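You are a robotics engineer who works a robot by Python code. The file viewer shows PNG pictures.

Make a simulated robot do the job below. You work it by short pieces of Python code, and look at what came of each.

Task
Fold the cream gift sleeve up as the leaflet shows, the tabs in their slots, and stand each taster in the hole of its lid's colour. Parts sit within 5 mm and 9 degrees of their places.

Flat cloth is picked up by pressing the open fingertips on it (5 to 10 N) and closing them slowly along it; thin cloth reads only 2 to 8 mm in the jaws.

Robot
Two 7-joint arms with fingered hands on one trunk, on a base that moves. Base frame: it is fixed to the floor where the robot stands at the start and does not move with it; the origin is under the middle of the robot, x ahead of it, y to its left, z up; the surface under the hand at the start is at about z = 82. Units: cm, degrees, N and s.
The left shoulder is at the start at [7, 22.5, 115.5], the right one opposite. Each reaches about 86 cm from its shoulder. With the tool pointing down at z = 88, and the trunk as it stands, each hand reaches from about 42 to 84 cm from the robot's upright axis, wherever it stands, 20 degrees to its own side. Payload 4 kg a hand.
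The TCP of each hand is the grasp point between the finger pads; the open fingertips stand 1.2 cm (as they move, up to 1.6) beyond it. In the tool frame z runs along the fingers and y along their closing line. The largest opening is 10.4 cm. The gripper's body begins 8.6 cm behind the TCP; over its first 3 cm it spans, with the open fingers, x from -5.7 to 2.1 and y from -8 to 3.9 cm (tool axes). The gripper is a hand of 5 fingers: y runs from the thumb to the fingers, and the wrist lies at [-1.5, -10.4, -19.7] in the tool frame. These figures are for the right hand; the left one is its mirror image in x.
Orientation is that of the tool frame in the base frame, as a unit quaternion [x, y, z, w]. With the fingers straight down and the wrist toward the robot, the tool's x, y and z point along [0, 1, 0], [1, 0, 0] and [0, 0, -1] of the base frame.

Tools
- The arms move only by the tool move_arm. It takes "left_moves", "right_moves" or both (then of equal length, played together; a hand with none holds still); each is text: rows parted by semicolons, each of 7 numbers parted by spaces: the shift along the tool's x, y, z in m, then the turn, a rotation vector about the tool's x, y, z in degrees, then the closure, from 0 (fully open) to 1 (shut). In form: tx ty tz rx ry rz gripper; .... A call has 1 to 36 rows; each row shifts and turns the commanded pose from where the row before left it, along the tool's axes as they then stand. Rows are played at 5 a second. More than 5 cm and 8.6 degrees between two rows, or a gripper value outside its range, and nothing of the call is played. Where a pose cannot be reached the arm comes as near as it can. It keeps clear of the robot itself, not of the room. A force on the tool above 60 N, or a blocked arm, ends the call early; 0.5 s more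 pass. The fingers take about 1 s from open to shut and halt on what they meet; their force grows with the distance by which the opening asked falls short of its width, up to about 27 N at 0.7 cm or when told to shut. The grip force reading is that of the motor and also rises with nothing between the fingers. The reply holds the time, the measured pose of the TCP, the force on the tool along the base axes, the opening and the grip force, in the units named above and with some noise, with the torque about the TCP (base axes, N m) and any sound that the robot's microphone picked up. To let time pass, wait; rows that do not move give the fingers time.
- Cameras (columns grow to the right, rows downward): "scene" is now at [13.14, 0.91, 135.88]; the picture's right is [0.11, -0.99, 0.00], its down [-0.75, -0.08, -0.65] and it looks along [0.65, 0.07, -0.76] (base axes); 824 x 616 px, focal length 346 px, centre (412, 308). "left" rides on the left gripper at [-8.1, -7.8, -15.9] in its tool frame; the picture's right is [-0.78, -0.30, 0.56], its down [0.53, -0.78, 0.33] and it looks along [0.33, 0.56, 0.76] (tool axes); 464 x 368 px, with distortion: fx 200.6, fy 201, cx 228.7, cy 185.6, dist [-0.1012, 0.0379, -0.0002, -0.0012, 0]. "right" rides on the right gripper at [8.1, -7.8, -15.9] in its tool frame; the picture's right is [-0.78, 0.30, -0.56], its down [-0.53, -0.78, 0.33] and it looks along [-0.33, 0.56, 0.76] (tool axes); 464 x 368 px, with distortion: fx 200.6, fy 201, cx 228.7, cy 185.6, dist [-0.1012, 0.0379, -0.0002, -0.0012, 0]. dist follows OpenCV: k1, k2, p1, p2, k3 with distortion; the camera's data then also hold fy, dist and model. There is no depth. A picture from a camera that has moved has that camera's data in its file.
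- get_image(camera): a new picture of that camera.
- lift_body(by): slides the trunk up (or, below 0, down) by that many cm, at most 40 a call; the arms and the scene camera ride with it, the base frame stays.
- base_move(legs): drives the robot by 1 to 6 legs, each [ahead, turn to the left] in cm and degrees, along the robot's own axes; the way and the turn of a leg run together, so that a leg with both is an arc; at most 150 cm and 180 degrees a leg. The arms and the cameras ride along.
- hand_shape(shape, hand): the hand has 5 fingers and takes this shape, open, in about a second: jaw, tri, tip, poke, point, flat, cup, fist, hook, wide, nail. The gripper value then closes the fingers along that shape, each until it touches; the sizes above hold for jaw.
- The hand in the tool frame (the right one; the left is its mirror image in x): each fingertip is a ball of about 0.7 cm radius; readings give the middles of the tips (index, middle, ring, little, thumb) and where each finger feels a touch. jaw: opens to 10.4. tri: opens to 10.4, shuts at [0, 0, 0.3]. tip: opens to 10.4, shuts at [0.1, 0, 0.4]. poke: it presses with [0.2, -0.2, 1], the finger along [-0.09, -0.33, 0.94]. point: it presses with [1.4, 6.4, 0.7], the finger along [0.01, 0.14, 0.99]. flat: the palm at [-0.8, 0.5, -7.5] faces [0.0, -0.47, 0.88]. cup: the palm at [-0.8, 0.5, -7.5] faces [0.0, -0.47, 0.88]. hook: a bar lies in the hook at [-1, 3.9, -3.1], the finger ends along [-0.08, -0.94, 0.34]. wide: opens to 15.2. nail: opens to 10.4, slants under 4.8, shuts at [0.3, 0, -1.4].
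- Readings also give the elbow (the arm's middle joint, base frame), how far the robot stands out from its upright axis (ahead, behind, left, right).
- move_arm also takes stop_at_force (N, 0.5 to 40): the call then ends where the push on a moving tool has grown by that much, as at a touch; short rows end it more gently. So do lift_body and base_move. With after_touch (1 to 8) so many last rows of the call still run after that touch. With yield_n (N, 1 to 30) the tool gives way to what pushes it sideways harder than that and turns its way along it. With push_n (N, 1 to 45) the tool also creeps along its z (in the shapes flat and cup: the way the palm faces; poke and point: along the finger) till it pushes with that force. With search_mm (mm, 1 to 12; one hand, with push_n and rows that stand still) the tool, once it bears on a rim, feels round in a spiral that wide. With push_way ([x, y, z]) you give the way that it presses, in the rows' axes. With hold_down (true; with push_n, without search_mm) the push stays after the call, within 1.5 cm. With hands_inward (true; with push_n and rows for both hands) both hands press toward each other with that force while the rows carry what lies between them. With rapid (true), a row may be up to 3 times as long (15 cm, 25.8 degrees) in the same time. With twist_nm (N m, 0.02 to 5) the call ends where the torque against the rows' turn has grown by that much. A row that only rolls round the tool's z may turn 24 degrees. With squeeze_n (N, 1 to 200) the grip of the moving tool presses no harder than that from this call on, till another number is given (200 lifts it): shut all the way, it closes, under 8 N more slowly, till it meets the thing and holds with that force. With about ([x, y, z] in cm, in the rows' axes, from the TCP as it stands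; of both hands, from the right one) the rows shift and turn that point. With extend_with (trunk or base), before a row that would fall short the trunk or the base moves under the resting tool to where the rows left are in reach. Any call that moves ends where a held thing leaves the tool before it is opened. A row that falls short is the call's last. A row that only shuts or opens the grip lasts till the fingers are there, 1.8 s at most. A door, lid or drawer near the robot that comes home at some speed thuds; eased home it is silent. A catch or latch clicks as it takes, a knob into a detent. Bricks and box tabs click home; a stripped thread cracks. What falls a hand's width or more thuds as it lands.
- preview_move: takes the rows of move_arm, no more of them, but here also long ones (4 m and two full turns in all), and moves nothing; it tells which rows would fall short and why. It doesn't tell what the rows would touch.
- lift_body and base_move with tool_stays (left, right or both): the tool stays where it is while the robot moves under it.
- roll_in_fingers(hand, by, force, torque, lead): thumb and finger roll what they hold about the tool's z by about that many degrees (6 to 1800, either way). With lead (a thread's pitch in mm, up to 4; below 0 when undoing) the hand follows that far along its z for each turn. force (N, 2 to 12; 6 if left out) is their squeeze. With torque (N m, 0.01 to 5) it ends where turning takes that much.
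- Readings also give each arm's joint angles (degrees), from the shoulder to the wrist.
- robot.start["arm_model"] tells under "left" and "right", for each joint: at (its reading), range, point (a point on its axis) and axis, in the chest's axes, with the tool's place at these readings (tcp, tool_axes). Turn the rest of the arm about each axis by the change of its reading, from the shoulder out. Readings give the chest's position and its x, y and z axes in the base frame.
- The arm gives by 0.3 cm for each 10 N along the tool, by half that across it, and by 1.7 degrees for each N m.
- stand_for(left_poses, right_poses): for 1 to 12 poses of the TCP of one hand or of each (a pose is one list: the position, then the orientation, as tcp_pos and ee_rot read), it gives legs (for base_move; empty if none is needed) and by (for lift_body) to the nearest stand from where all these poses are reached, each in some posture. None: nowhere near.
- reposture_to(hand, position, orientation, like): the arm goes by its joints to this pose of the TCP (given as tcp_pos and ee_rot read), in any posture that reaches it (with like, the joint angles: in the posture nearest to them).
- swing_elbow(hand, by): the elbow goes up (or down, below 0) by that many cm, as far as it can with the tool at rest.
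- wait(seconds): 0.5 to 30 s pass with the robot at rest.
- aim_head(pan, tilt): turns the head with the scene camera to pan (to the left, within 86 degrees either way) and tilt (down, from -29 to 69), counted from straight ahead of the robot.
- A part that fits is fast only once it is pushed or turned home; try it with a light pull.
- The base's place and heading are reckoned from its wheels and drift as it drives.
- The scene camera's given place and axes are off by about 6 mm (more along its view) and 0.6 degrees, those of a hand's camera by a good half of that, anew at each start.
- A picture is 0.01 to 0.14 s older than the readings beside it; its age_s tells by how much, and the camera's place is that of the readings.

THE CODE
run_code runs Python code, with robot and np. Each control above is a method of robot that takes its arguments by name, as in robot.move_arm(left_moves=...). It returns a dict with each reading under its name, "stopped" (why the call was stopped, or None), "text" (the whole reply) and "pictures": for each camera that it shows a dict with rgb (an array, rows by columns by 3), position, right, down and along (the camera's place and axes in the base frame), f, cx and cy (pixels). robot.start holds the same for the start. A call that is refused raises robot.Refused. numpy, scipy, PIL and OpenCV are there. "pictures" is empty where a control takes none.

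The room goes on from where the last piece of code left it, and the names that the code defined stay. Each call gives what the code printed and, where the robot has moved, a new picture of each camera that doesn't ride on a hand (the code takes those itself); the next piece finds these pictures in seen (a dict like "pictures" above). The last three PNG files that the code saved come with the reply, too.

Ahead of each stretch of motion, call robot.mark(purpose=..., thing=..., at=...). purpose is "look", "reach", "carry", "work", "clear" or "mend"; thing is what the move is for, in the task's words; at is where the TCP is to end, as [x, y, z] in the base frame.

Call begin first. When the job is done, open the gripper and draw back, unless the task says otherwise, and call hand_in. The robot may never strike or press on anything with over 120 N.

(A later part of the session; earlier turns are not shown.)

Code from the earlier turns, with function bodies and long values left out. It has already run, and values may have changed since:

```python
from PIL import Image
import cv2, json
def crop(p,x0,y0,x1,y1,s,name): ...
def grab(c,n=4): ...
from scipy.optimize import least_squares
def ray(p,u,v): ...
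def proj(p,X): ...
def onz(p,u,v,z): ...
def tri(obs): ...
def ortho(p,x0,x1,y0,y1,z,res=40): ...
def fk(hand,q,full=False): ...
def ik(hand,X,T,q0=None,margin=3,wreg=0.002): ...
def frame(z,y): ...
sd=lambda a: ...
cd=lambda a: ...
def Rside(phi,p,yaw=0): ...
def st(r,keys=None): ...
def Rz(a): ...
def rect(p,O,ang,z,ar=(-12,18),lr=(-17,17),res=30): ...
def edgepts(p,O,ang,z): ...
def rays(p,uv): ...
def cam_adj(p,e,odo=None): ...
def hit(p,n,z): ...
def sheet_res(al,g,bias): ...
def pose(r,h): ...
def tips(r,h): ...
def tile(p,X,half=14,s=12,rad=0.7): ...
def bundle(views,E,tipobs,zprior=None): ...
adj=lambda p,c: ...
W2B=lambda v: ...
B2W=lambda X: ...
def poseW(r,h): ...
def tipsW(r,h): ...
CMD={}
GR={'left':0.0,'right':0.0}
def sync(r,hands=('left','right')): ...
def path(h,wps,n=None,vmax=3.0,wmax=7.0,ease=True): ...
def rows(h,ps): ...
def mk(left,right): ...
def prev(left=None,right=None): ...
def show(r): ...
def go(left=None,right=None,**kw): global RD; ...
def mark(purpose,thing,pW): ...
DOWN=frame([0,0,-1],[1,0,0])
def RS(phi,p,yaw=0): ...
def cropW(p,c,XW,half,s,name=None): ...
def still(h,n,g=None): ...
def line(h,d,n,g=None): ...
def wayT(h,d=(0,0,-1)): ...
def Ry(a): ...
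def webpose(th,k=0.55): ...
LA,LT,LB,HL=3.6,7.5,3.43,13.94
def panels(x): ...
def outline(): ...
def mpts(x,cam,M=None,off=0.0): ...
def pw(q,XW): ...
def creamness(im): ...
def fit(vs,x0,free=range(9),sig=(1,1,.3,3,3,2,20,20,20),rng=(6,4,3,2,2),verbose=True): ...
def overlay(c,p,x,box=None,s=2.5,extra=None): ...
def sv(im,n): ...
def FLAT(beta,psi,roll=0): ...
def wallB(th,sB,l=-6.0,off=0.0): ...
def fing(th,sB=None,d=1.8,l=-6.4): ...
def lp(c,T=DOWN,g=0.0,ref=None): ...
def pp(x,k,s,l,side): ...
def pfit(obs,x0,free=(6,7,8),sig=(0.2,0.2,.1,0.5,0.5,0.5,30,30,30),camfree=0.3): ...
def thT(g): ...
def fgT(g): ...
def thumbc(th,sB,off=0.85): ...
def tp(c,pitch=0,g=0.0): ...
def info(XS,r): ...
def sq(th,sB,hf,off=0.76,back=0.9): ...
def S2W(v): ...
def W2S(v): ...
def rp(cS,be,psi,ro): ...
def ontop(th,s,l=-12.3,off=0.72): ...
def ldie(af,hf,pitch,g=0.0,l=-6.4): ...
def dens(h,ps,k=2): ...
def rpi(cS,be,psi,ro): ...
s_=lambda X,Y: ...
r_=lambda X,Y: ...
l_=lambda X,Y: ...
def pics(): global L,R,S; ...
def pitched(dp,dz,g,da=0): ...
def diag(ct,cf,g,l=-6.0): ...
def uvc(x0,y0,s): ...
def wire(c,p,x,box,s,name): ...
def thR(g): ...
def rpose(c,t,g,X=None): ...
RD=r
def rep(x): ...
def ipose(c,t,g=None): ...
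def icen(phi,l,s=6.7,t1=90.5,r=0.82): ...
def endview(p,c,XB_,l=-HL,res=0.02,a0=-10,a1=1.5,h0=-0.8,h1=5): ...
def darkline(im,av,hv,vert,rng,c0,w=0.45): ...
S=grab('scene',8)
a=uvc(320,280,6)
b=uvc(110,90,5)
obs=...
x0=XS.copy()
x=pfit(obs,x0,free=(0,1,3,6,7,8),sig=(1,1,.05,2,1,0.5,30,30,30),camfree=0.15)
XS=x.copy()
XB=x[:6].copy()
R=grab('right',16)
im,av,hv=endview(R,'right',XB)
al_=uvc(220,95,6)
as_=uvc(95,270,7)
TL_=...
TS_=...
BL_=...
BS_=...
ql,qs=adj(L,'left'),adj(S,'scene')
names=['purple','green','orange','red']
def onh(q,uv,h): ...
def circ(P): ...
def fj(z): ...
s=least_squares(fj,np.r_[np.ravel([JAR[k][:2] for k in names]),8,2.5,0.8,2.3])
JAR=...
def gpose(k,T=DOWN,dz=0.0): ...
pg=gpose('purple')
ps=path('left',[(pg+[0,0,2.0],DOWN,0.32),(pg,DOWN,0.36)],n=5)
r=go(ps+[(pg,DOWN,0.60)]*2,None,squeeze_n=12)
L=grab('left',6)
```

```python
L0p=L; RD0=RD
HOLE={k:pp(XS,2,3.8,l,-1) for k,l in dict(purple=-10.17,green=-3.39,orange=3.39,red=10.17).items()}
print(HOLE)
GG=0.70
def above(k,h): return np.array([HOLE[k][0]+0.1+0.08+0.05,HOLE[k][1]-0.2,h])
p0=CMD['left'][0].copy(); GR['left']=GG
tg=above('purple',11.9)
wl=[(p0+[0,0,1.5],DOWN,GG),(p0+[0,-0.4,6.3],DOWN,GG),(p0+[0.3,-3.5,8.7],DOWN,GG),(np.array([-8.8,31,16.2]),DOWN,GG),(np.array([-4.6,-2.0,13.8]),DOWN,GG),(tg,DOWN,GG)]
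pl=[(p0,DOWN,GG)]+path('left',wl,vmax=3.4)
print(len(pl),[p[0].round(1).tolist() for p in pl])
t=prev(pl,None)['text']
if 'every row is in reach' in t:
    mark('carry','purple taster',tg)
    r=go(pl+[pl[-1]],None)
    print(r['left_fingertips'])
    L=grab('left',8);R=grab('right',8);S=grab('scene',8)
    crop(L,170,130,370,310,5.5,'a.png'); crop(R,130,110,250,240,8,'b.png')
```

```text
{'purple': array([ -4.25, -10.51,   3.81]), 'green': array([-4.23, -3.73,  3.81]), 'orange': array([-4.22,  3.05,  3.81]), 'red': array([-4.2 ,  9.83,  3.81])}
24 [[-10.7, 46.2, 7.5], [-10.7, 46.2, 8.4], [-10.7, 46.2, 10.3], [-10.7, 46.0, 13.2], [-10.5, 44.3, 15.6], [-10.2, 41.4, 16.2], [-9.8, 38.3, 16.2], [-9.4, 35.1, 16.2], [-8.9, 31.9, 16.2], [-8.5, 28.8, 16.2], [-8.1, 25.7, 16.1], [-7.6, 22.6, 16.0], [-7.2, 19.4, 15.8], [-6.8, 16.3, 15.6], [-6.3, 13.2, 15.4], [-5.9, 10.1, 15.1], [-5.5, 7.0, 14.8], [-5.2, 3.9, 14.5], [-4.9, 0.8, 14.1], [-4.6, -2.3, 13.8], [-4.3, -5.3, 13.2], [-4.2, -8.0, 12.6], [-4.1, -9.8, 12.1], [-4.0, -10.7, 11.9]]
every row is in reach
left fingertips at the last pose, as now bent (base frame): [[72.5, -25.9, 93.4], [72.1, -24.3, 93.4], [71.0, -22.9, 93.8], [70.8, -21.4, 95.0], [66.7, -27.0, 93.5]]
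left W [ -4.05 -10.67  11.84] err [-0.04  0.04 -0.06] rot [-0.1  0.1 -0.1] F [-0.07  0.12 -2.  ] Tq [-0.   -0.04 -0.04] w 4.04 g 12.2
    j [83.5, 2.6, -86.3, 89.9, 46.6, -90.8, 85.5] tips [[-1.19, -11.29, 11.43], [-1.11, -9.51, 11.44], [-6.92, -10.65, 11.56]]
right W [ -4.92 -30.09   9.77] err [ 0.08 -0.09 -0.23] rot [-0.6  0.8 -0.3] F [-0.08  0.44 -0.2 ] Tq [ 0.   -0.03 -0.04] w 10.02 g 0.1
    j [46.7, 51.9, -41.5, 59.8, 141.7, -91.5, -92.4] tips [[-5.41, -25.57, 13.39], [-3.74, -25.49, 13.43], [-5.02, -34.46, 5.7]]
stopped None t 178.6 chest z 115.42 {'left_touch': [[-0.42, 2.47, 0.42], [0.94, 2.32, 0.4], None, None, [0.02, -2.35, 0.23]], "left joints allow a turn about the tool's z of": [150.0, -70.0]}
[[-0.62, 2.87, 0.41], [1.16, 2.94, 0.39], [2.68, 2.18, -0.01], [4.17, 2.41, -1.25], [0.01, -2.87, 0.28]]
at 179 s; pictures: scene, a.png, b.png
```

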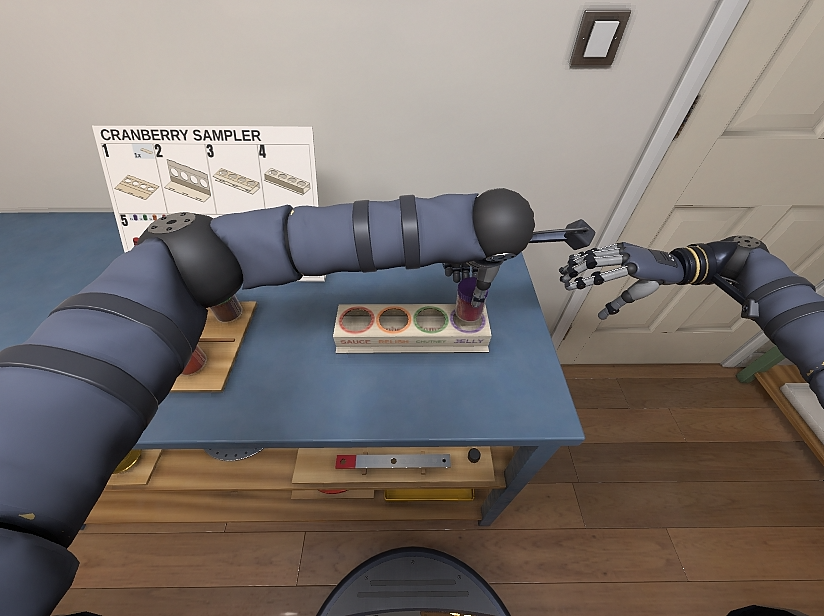

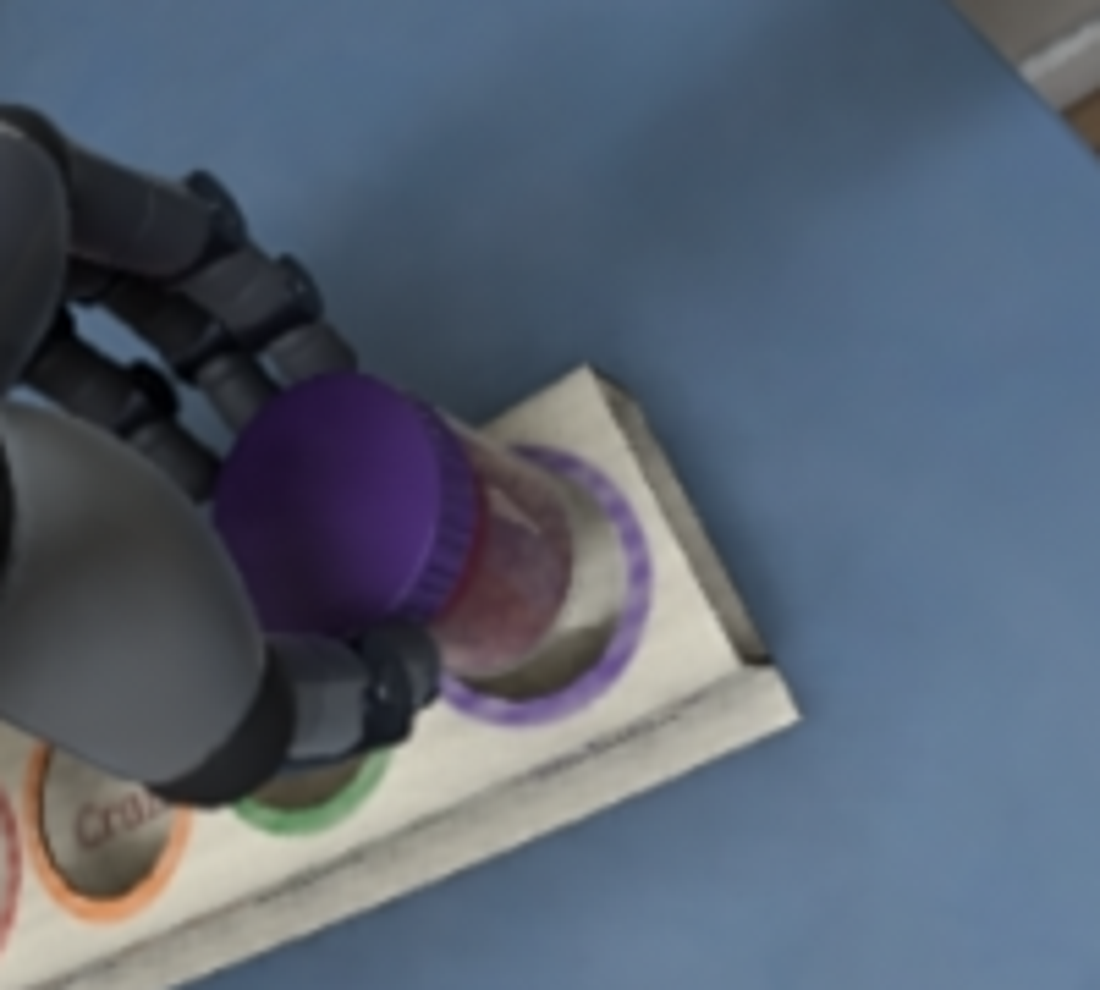

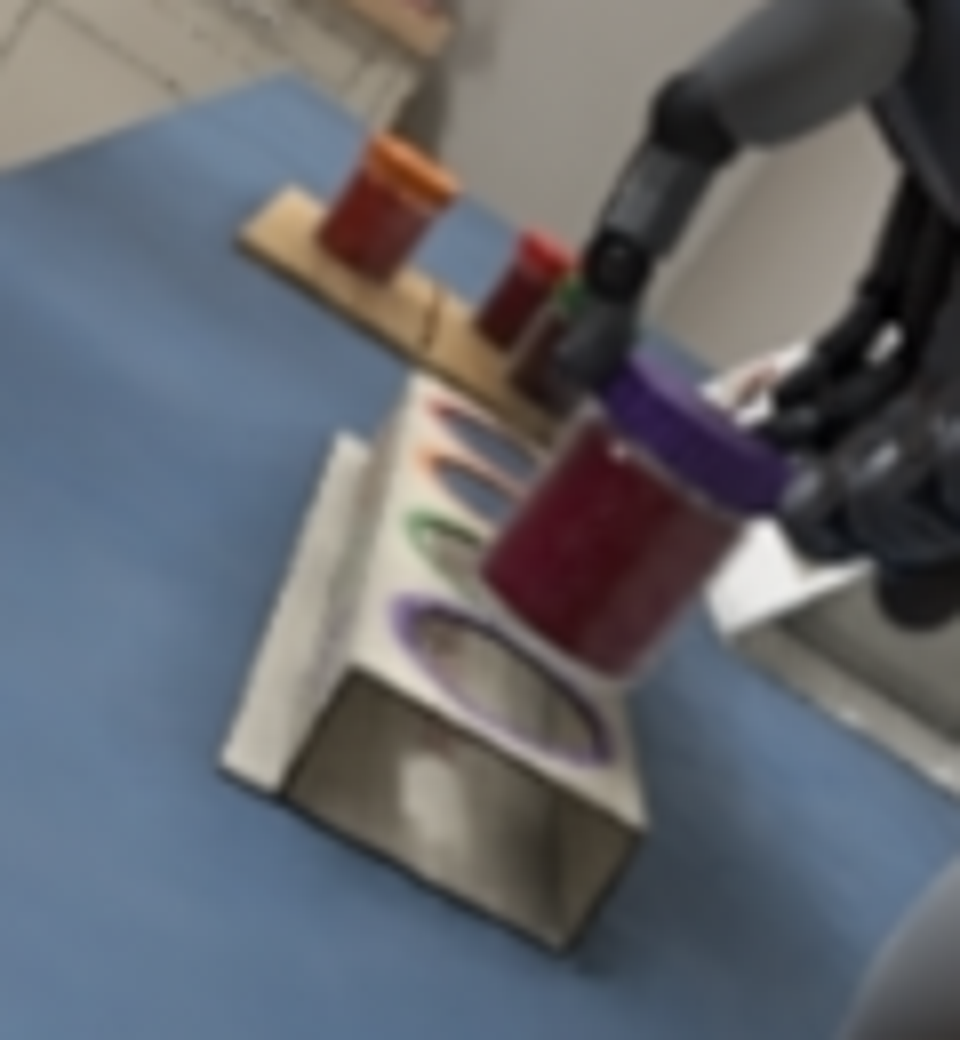

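```python
def ringp(c,r,n=60): t=np.linspace(0,2*np.pi,n,endpoint=False); return np.array(c)+np.c_[r*np.cos(t),r*np.sin(t),0*t]
def drawj(c,p,box,s,circs,name):
    q=adj(p,c); x0,y0,x1,y1=box
    im=np.array(Image.fromarray(p['rgb']).crop(box).resize((int((x1-x0)*s),int((y1-y0)*s)),Image.BICUBIC))
    for P,col in circs:
        for u,v in (pw(q,P)-[x0,y0])*s: cv2.circle(im,(int(round(u)),int(round(v))),1,col,-1)
    Image.fromarray(im).save(name)
def jarc(top): top=np.array(top); return [(ringp(top,2.5),(255,255,0)),(ringp(top-[0,0,1.25],2.5),(255,255,0)),(ringp(top-[0,0,6.7],2.38),(0,255,0))]
def holec(k): return [(ringp(HOLE[k],2.7),(0,255,255)),(ringp(HOLE[k],3.3),(0,255,255))]
def jartop(r):
    p,T=poseW(r,'left'); f=np.array(r['left_fingertips']); y=(f[4,1]+(f[0,1]+f[1,1])/2+0.13)/2
    return p+T@[0.2,y,-0.12]
jt=jartop(RD); print(jt,HOLE['purple'])
cs=jarc(jt)+holec('purple')
drawj('left',L,(200,180,310,275),10,cs,'a.png'); drawj('right',R,(165,145,240,220),13,cs,'b.png'); drawj('scene',S,(435,270,505,345),13,cs,'c.png')
```

```text
[ -3.97 -10.47  11.96] [ -4.25 -10.51   3.81]
at 179 s; pictures: a.png, b.png, c.png
```

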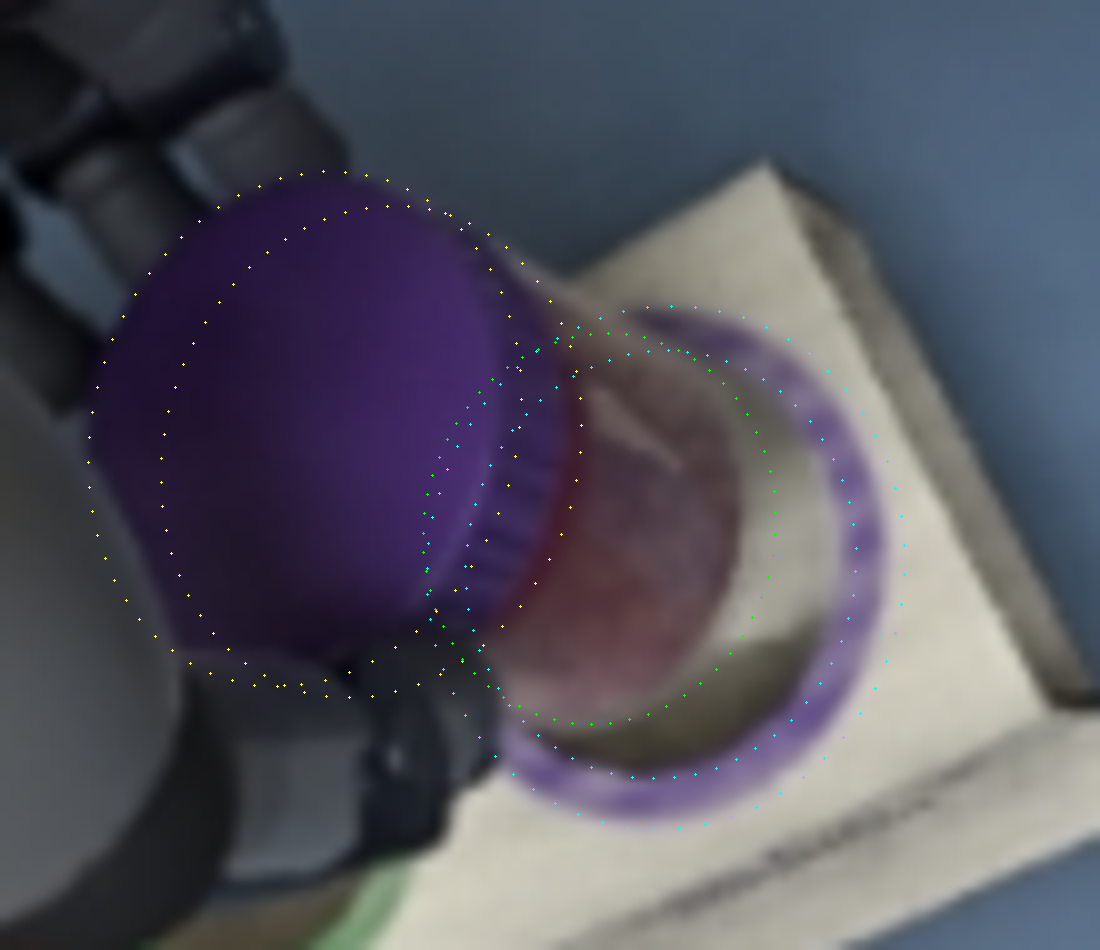

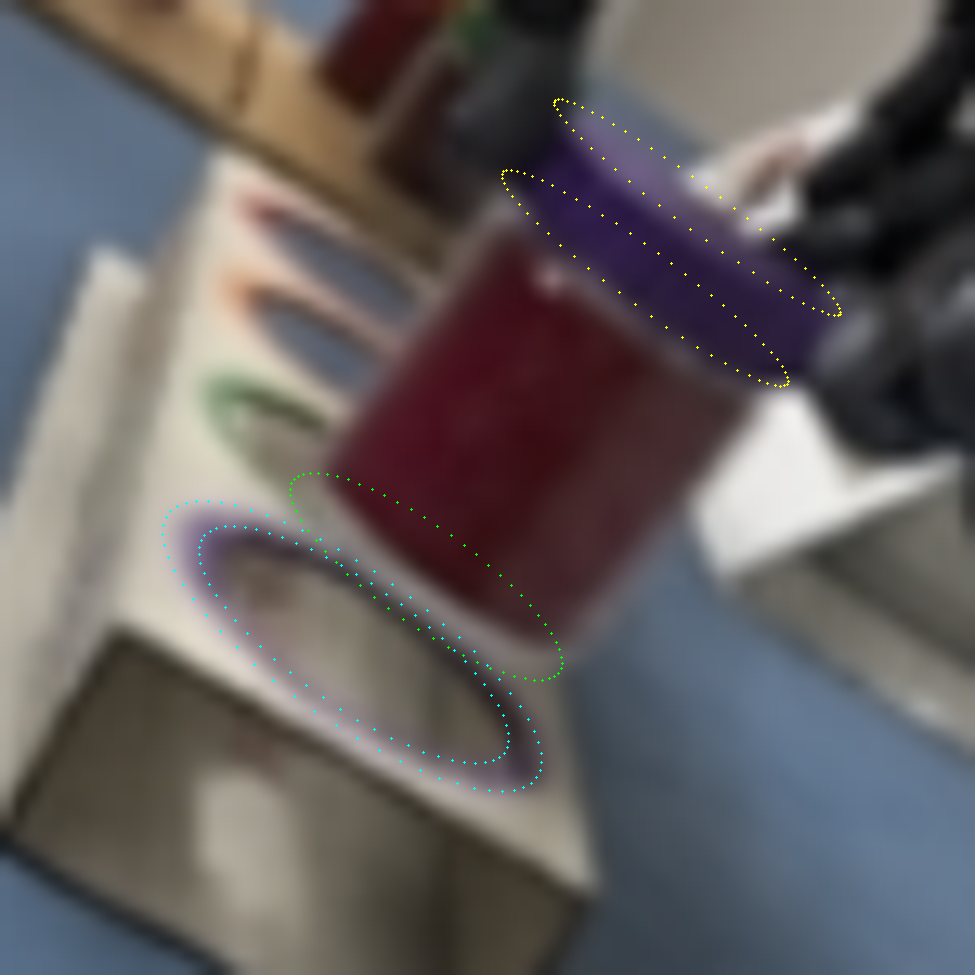

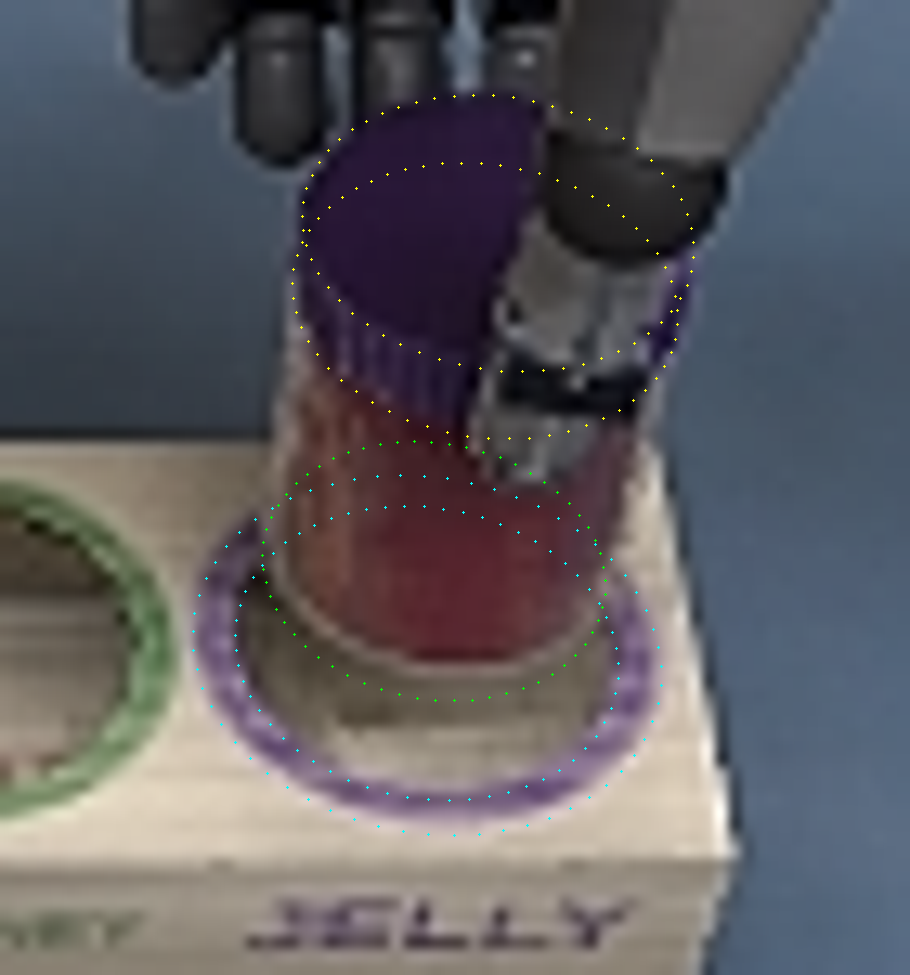

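```python
p0=CMD['left'][0].copy()
ps=[(p0+[-0.13,0,-0.7],DOWN,GG)]+[(np.array([p0[0]+da,p0[1],h]),DOWN,GG) for da,h in ((-0.13,10.3),(-0.12,9.3),(-0.1,8.3),(-0.07,7.5),(-0.05,7.05),(-0.05,6.75))]
mark('carry','purple taster',ps[-1][0])
r=go(ps,None,stop_at_force=3.5)
print(r['left_fingertips'],jartop(r))
L=grab('left',8);R=grab('right',8);S=grab('scene',8)
cs=jarc(jartop(r))+holec('purple')
drawj('left',L,(200,170,330,285),8,cs,'a.png'); drawj('right',R,(150,155,240,235),11,cs,'b.png')
```

```text
left W [ -4.21 -10.7    6.64] err [-0.14  0.   -0.11] rot [-0.1  0.1 -0.1] F [ 0.01  0.73 -0.4 ] Tq [ 0.05 -0.04 -0.01] w 4.04 g 12.2
    j [79.0, 2.6, -90.3, 88.8, 42.1, -86.9, 87.8] tips [[-1.34, -11.33, 6.23], [-1.39, -9.49, 6.24], [-7.23, -10.74, 6.35]]
right W [ -4.94 -30.09   9.78] err [ 0.06 -0.09 -0.22] rot [-0.6  0.8 -0.3] F [-0.06 -0.19 -0.2 ] Tq [-0.02 -0.01  0.  ] w 10.02 g 0.0
    j [46.6, 51.8, -41.5, 59.6, 141.7, -91.5, -92.6] tips [[-5.43, -25.56, 13.4], [-3.76, -25.48, 13.44], [-5.03, -34.46, 5.71]]
stopped None t 181.0 chest z 115.72 {'left_touch': [[-0.44, 2.41, 0.45], [0.97, 2.43, 0.39], None, None, [0.0, -2.4, 0.29]], "left joints allow a turn about the tool's z of": [150.0, -70.0]}
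[[-0.62, 2.87, 0.41], [1.22, 2.82, 0.39], [2.68, 2.18, -0.01], [4.17, 2.41, -1.25], [-0.04, -3.02, 0.29]] [ -4.23 -10.5    6.76]
at 181 s; pictures: scene, a.png, b.png
```

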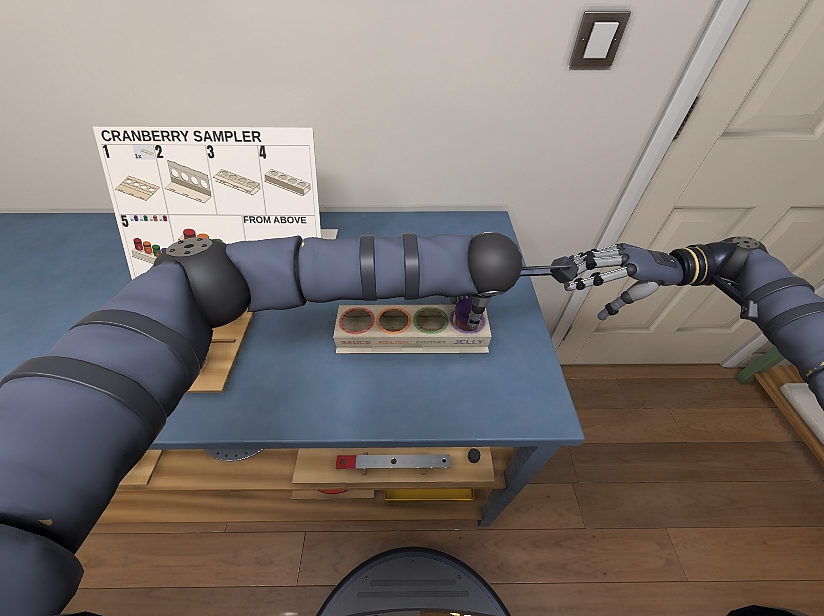

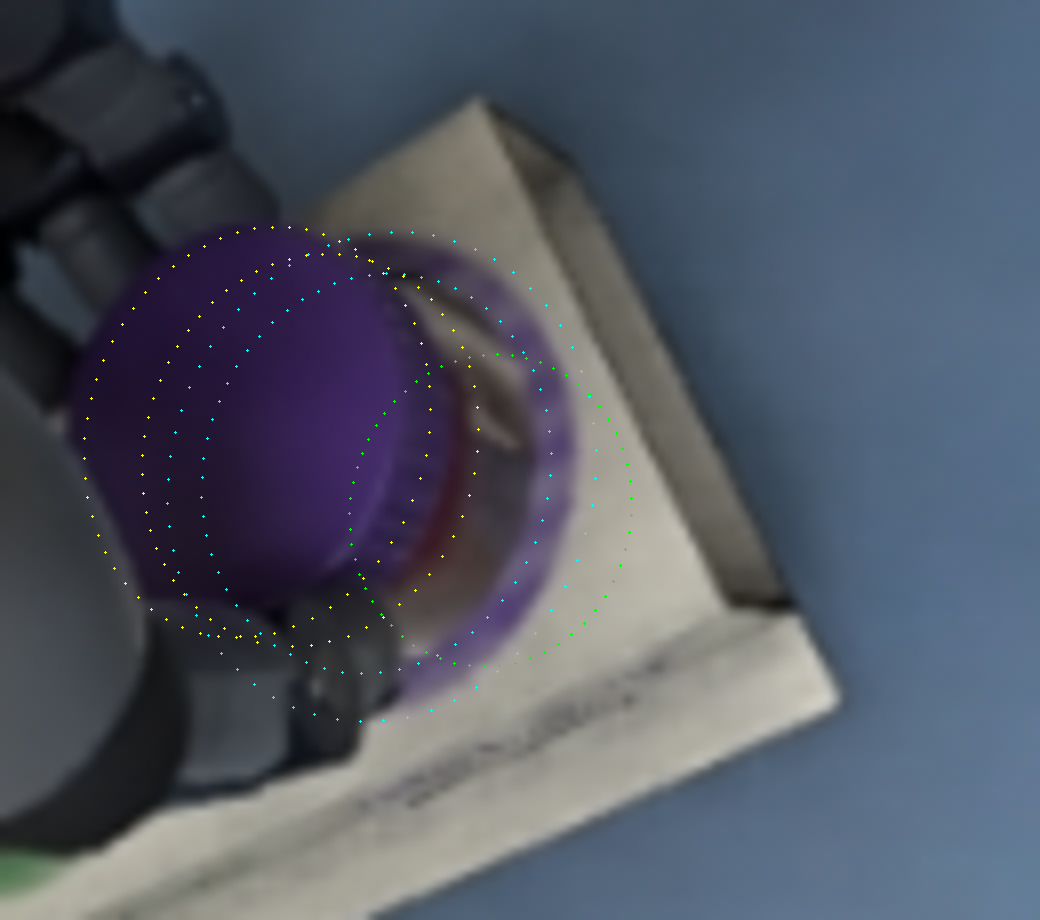

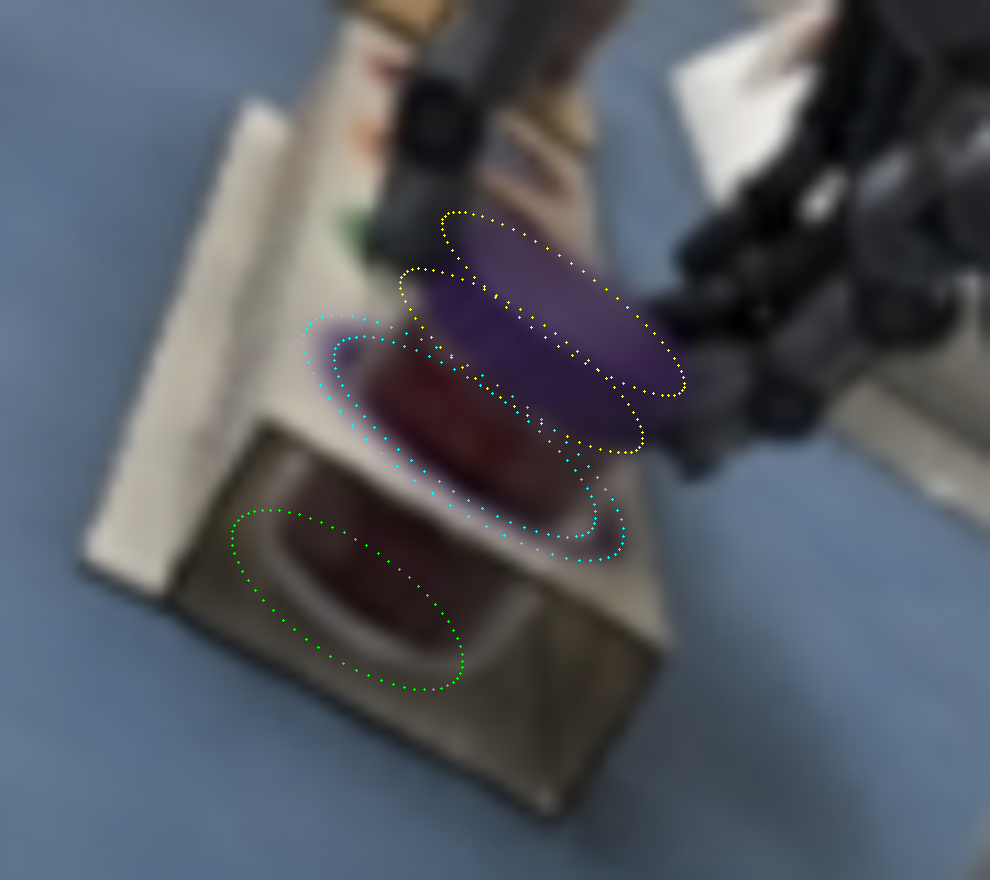

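```python
def release(k,da=0.0,dl=0.0,dz=-0.12):
    p0=CMD['left'][0]+[da,dl,dz]
    mark('clear',k+' taster',p0)
    r=go([(p0,DOWN,GR['left']),(p0,DOWN,0.52),(p0+[0,0,0.3],DOWN,0.36)],None); return r
def fetch(k,via=None,T=DOWN,go_=0.30):
    p0=CMD['left'][0].copy(); pg=gpose(k,T)
    wl=[(p0+[0,0.2,3.3],DOWN,go_),(np.array([p0[0]+0.1*(pg[0]-p0[0]),p0[1]+4.5,12.2]),DOWN,go_)]+(via or [])+[(np.array([pg[0]+0.12*(p0[0]-pg[0]),pg[1]-5.5,12.4]),T,go_),(pg+[0,-0.2,2.8],T,0.32),(pg,T,0.35)]
    pl=path('left',wl,vmax=3.4); print(len(pl),[p[0].round(1).tolist() for p in pl])
    t=prev(pl,None)['text']; assert 'every row is in reach' in t
    mark('reach',k+' taster',pg)
    r=go(pl+[(pg,T,0.56),(pg,T,GG)],None); print(r['left_fingertips']); return r
r=release('purple',da=0.08)
r=fetch('green')
L=grab('left',6);R=grab('right',8);S=grab('scene',8)
crop(L,170,130,350,290,5,'a.png'); crop(R,150,155,240,235,11,'b.png'); crop(S,320,280,520,380,6,'c.png')
```

```text
left W [ -4.04 -10.65   6.89] err [-0.05  0.06 -0.04] rot [-0.2  0.  -0.1] F [ 0.59 -0.49  0.8 ] Tq [-0.   -0.05  0.02] w 6.82 g 0.1
    j [79.1, 2.6, -90.2, 88.5, 42.2, -86.8, 87.5] tips [[-0.01, -11.3, 6.51], [0.02, -9.48, 6.48], [-8.22, -10.64, 6.52]]
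right W [ -4.94 -30.09   9.77] err [ 0.06 -0.09 -0.23] rot [-0.6  0.8 -0.3] F [-0.05  0.54 -0.3 ] Tq [-0.   -0.01  0.  ] w 10.02 g 0.0
    j [46.6, 51.8, -41.5, 59.6, 141.7, -91.5, -92.6] tips [[-5.43, -25.57, 13.39], [-3.76, -25.49, 13.43], [-5.04, -34.47, 5.7]]
stopped None t 182.6 chest z 115.71 {"left joints allow a turn about the tool's z of": [150.0, -70.0]}
19 [[-4.0, -10.7, 8.1], [-4.0, -10.5, 10.1], [-3.8, -8.3, 11.8], [-3.5, -5.1, 12.2], [-3.2, -2.1, 12.3], [-3.0, 1.0, 12.3], [-2.7, 4.1, 12.3], [-2.5, 7.3, 12.3], [-2.2, 10.4, 12.4], [-2.0, 13.6, 12.4], [-1.7, 16.8, 12.4], [-1.4, 20.0, 12.4], [-1.2, 23.1, 12.4], [-0.9, 26.2, 12.4], [-0.7, 29.2, 12.4], [-0.4, 32.6, 11.9], [-0.1, 35.2, 10.5], [-0.1, 35.4, 8.7], [-0.1, 35.4, 7.5]]
every row is in reach
left fingertips at the last pose, as now bent (base frame): [[64.3, 19.7, 89.0], [63.8, 21.4, 89.0], [63.4, 22.8, 89.4], [63.2, 24.4, 90.7], [56.3, 17.9, 89.1]]
left W [-0.29 35.52  7.22] err [-0.15  0.1  -0.3 ] rot [-0.2  0.  -0.1] F [ 0.6  -0.07  0.3 ] Tq [-0.02  0.01 -0.01] w 4.43 g 11.8
    j [74.5, 69.0, -82.9, 102.2, 59.2, -54.2, 42.2] tips [[2.7, 34.87, 6.76], [2.77, 36.59, 6.92], [-3.11, 35.55, 6.9]]
right W [ -4.94 -30.09   9.78] err [ 0.06 -0.09 -0.22] rot [-0.6  0.8 -0.3] F [ 0.23 -1.   -0.2 ] Tq [-0.04  0.02 -0.02] w 10.02 g 0.1
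    j [46.5, 51.6, -41.5, 59.4, 141.6, -91.5, -92.8] tips [[-5.43, -25.56, 13.4], [-3.76, -25.48, 13.44], [-5.03, -34.46, 5.71]]
stopped None t 188.4 chest z 115.91 {'left_mean force': [-0.45, -0.22, 0.11], 'left_touch': [[-0.5, 2.57, 0.42], [0.95, 2.56, 0.28], None, None, [0.0, -2.27, 0.31]], 'right_mean force': [-0.01, 0.14, -0.15], "left joints allow a turn about the tool's z of": [170.0, -150.0]}
[[-0.64, 2.99, 0.46], [1.08, 3.05, 0.3], [2.75, 2.45, 0.02], [4.17, 2.54, -1.21], [0.03, -2.82, 0.32]]
at 188 s; pictures: scene, a.png, b.png, c.png
```

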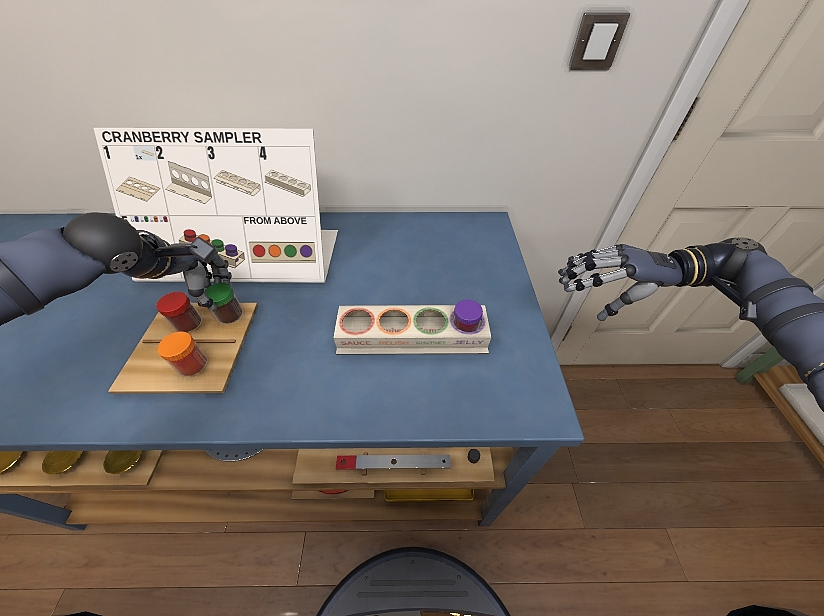

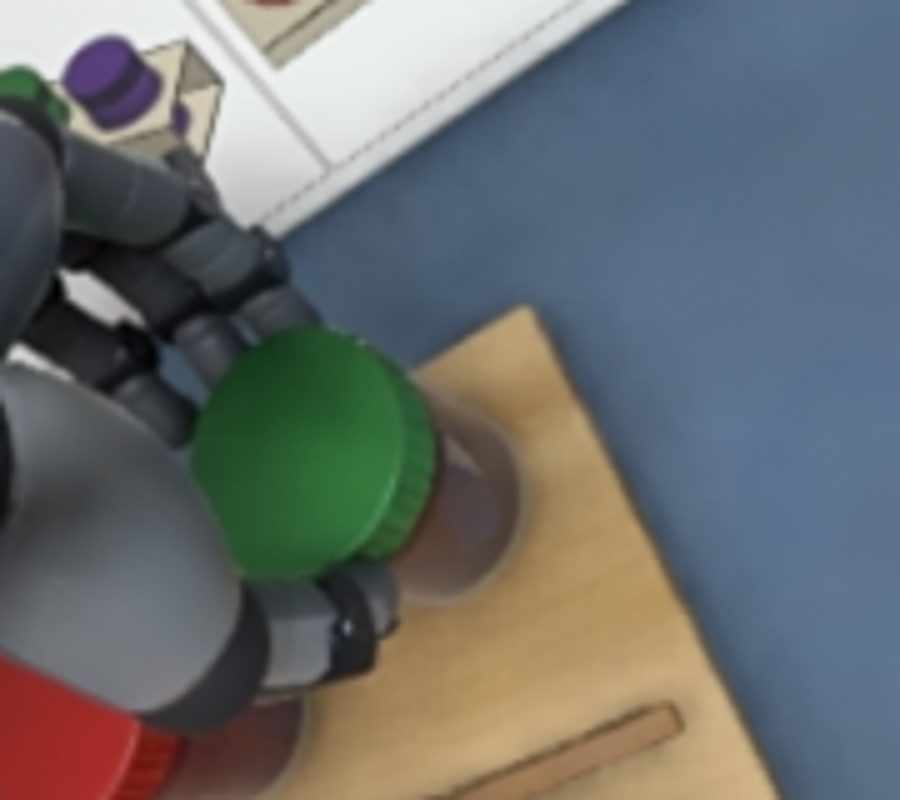

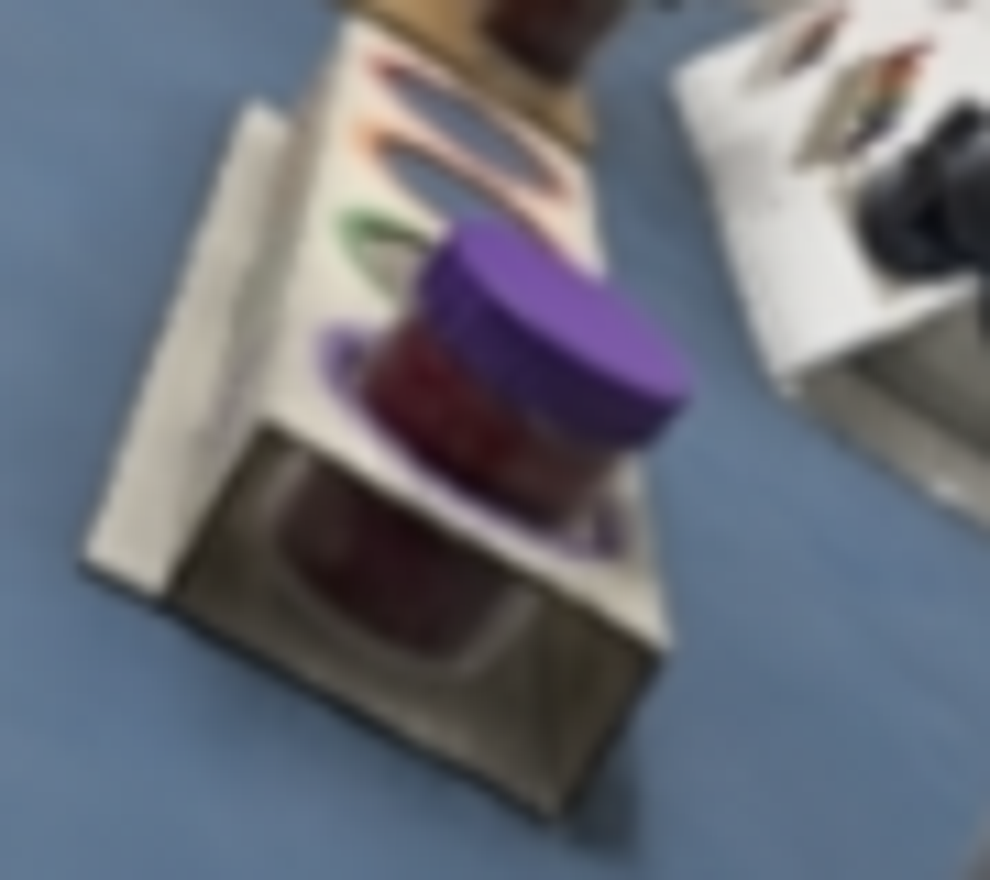

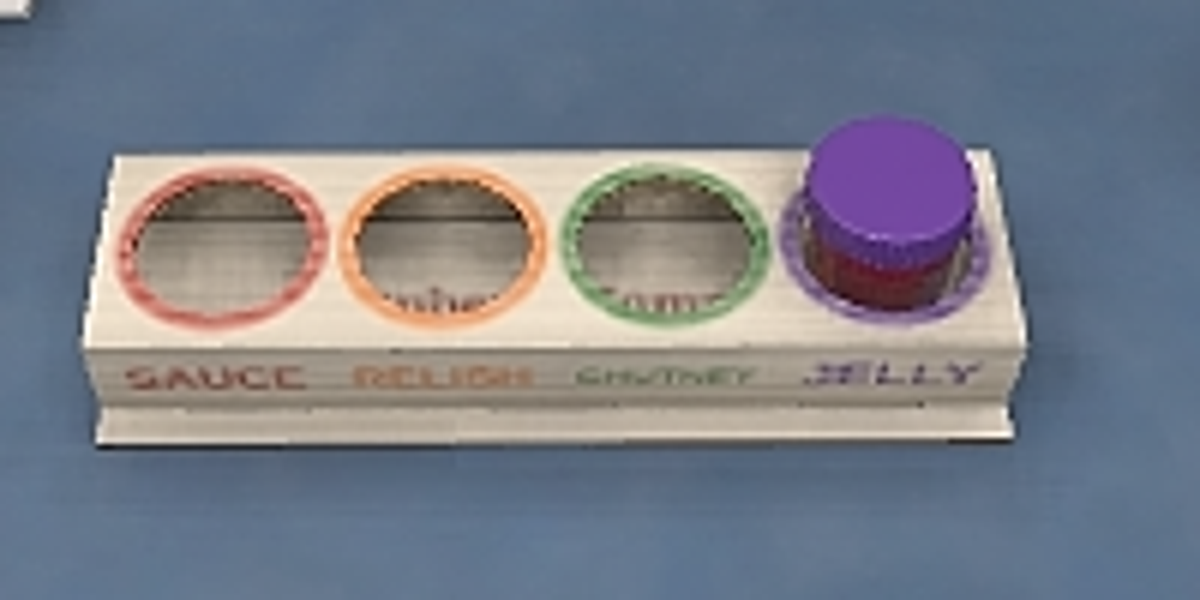

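```python
a=uvc(320,280,6); b=uvc(150,155,11)
obs=[('right',R,(0,-8.8,-HL,1),b(80,558)),('right',R,(3,LB,-HL,-1),b(163,594)),('right',R,(2,LT,-HL,-1),b(258,416)),('right',R,(0,0,-HL,-1),b(556,822)),('right',R,(2,0,-HL,-1),b(675,648)),('right',R,(0,-8.8,HL,1),b(250,98)),('right',R,(2,LT,HL,-1),b(348,16)),
     ('scene',S,(0,-8.8,-HL,1),a(1014,438)),('scene',S,(0,-8.8,HL,1),a(96,443)),('scene',S,(2,LT,-HL,-1),a(1028,345)),('scene',S,(2,LT,HL,-1),a(82,349)),('scene',S,(2,0,-HL,-1),a(990,149)),('scene',S,(2,0,HL,-1),a(115,155))]
x=pfit(obs,XS,free=(0,1,3,6,7,8),sig=(1,1,.05,2,1,0.5,30,30,30),camfree=0.15); rep(x)
t=tri([(adj(S,'scene'),*a(891,179)),(adj(R,'right'),*b(568,311))]); print('purple lid',B2W(t[0]),W2S(B2W(t[0])),t[1])
print('jar in hand',jartop(RD)-poseW(RD,'left')[0])
def carry(k,via):
    off=jartop(RD)-poseW(RD,'left')[0]
    tg=np.array([HOLE[k][0]+0.17+0.08-off[0],HOLE[k][1]-off[1],11.3])
    p0=CMD['left'][0].copy()
    wl=[(p0+[0,0,1.3],CMD['left'][1],GG)]+[(np.array(v,float),DOWN,GG) for v in via]+[(tg+[0,3.5,1.0],DOWN,GG),(tg,DOWN,GG)]
    pl=path('left',wl,vmax=3.3); print(len(pl),[p[0].round(1).tolist() for p in pl])
    t=prev(pl,None)['text']; assert 'every row is in reach' in t
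    mark('carry',k+' taster',tg)
    r=go(pl+[pl[-1]],None); print(r['left_fingertips'],jartop(r),HOLE[k])
    global L,R,S
    L=grab('left',8);R=grab('right',8);S=grab('scene',8)
    jt=jartop(r); cs=jarc(jt)+holec(k)
    def bx(c,p,w,h):
        u,v=pw(adj(p,c),np.array([(jt+HOLE[k])/2]))[0]; return (int(u-w/2),int(v-h/2),int(u-w/2)+w,int(v-h/2)+h)
    drawj('left',L,bx('left',L,110,95),9,cs,'a.png'); drawj('right',R,bx('right',R,66,66),13,cs,'b.png'); drawj('scene',S,bx('scene',S,70,70),12,cs,'c.png')
    return r
def jarc(top): top=np.array(top); return [(ringp(top,2.5),(255,255,0)),(ringp(top-[0,0,6.45],2.35),(0,255,0))]
def holec(k): return [(ringp(HOLE[k]+[0.08,0,0],2.63),(0,255,255)),(ringp(HOLE[k]+[0.08,0,0],3.2),(0,255,255))]
r=carry('green',[(-0.4,33.5,11.4),(-1.3,25,12.6)])
```

```text
pfit [-0.15 -0.36  0.   -0.02  0.    0.   94.33 86.64 96.75] cam [ 0.03 -0.01  0.02 -0.03  0.04 -0.01] res [ 0.6 -0.4 -0.2  0.6  0.6 -0.1 -0.7  0.1 -0.6 -0.5 -0.1 -0.1  0.3 -0.  -0.5 -0.1  0.6  0.1 -0.5 -0.4  0.6 -0.1 -0.3  0.5  0.5  0.3]
c2 [ -0.28 -13.96   3.73] c3 [ -7.78 -13.97   3.6 ] foot [ -7.31 -13.97   0.2 ] wall dir 277.7221560853035
purple lid [ -4.03 -10.37   6.65] [ -3.89 -10.03   6.65] [0.06, 0.06]
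jar in hand [0.17 0.2  0.12]
16 [[-0.1, 35.4, 8.6], [-0.3, 34.4, 10.8], [-0.6, 32.0, 11.8], [-0.9, 29.1, 12.3], [-1.2, 25.9, 12.6], [-1.5, 22.9, 12.6], [-1.9, 20.0, 12.6], [-2.4, 17.0, 12.6], [-2.8, 14.0, 12.6], [-3.2, 11.1, 12.5], [-3.6, 8.1, 12.5], [-3.9, 5.1, 12.4], [-4.1, 2.2, 12.4], [-4.1, -0.7, 12.3], [-4.1, -2.9, 11.7], [-4.1, -3.9, 11.3]]
every row is in reach
left fingertips at the last pose, as now bent (base frame): [[70.6, -19.5, 92.8], [70.1, -17.8, 92.9], [69.1, -16.5, 93.2], [68.9, -15.0, 94.4], [64.9, -20.5, 92.9]]
left W [-4.13 -3.92 11.  ] err [ 0.02  0.01 -0.3 ] rot [-0.1  0.1 -0.1] F [-0.6  -0.97 -1.4 ] Tq [-0.01  0.    0.  ] w 4.37 g 12.3
    j [82.7, 14.3, -86.6, 100.7, 46.6, -89.9, 85.2] tips [[-1.14, -4.57, 10.54], [-1.08, -2.85, 10.69], [-6.95, -3.88, 10.68]]
right W [ -4.93 -30.12   9.76] err [ 0.07 -0.12 -0.24] rot [-0.6  0.8 -0.3] F [-0.38  0.84 -0.3 ] Tq [ 0.    0.   -0.03] w 10.02 g 0.0
    j [46.8, 51.9, -41.4, 59.9, 141.7, -91.4, -92.2] tips [[-5.42, -25.6, 13.38], [-3.74, -25.51, 13.42], [-5.02, -34.49, 5.69]]
stopped None t 192.0 chest z 115.4 {'left_touch': [[-0.43, 2.57, 0.39], [0.9, 2.46, 0.32], None, None, [-0.04, -2.3, 0.29]], "left joints allow a turn about the tool's z of": [180.0, -120.0]}
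[[-0.64, 2.99, 0.46], [1.08, 3.05, 0.3], [2.75, 2.45, 0.02], [4.17, 2.54, -1.21], [0.03, -2.82, 0.32]] [-3.97 -3.72 11.12] [-4.23 -3.73  3.81]
at 192 s; pictures: scene, a.png, b.png, c.png
```

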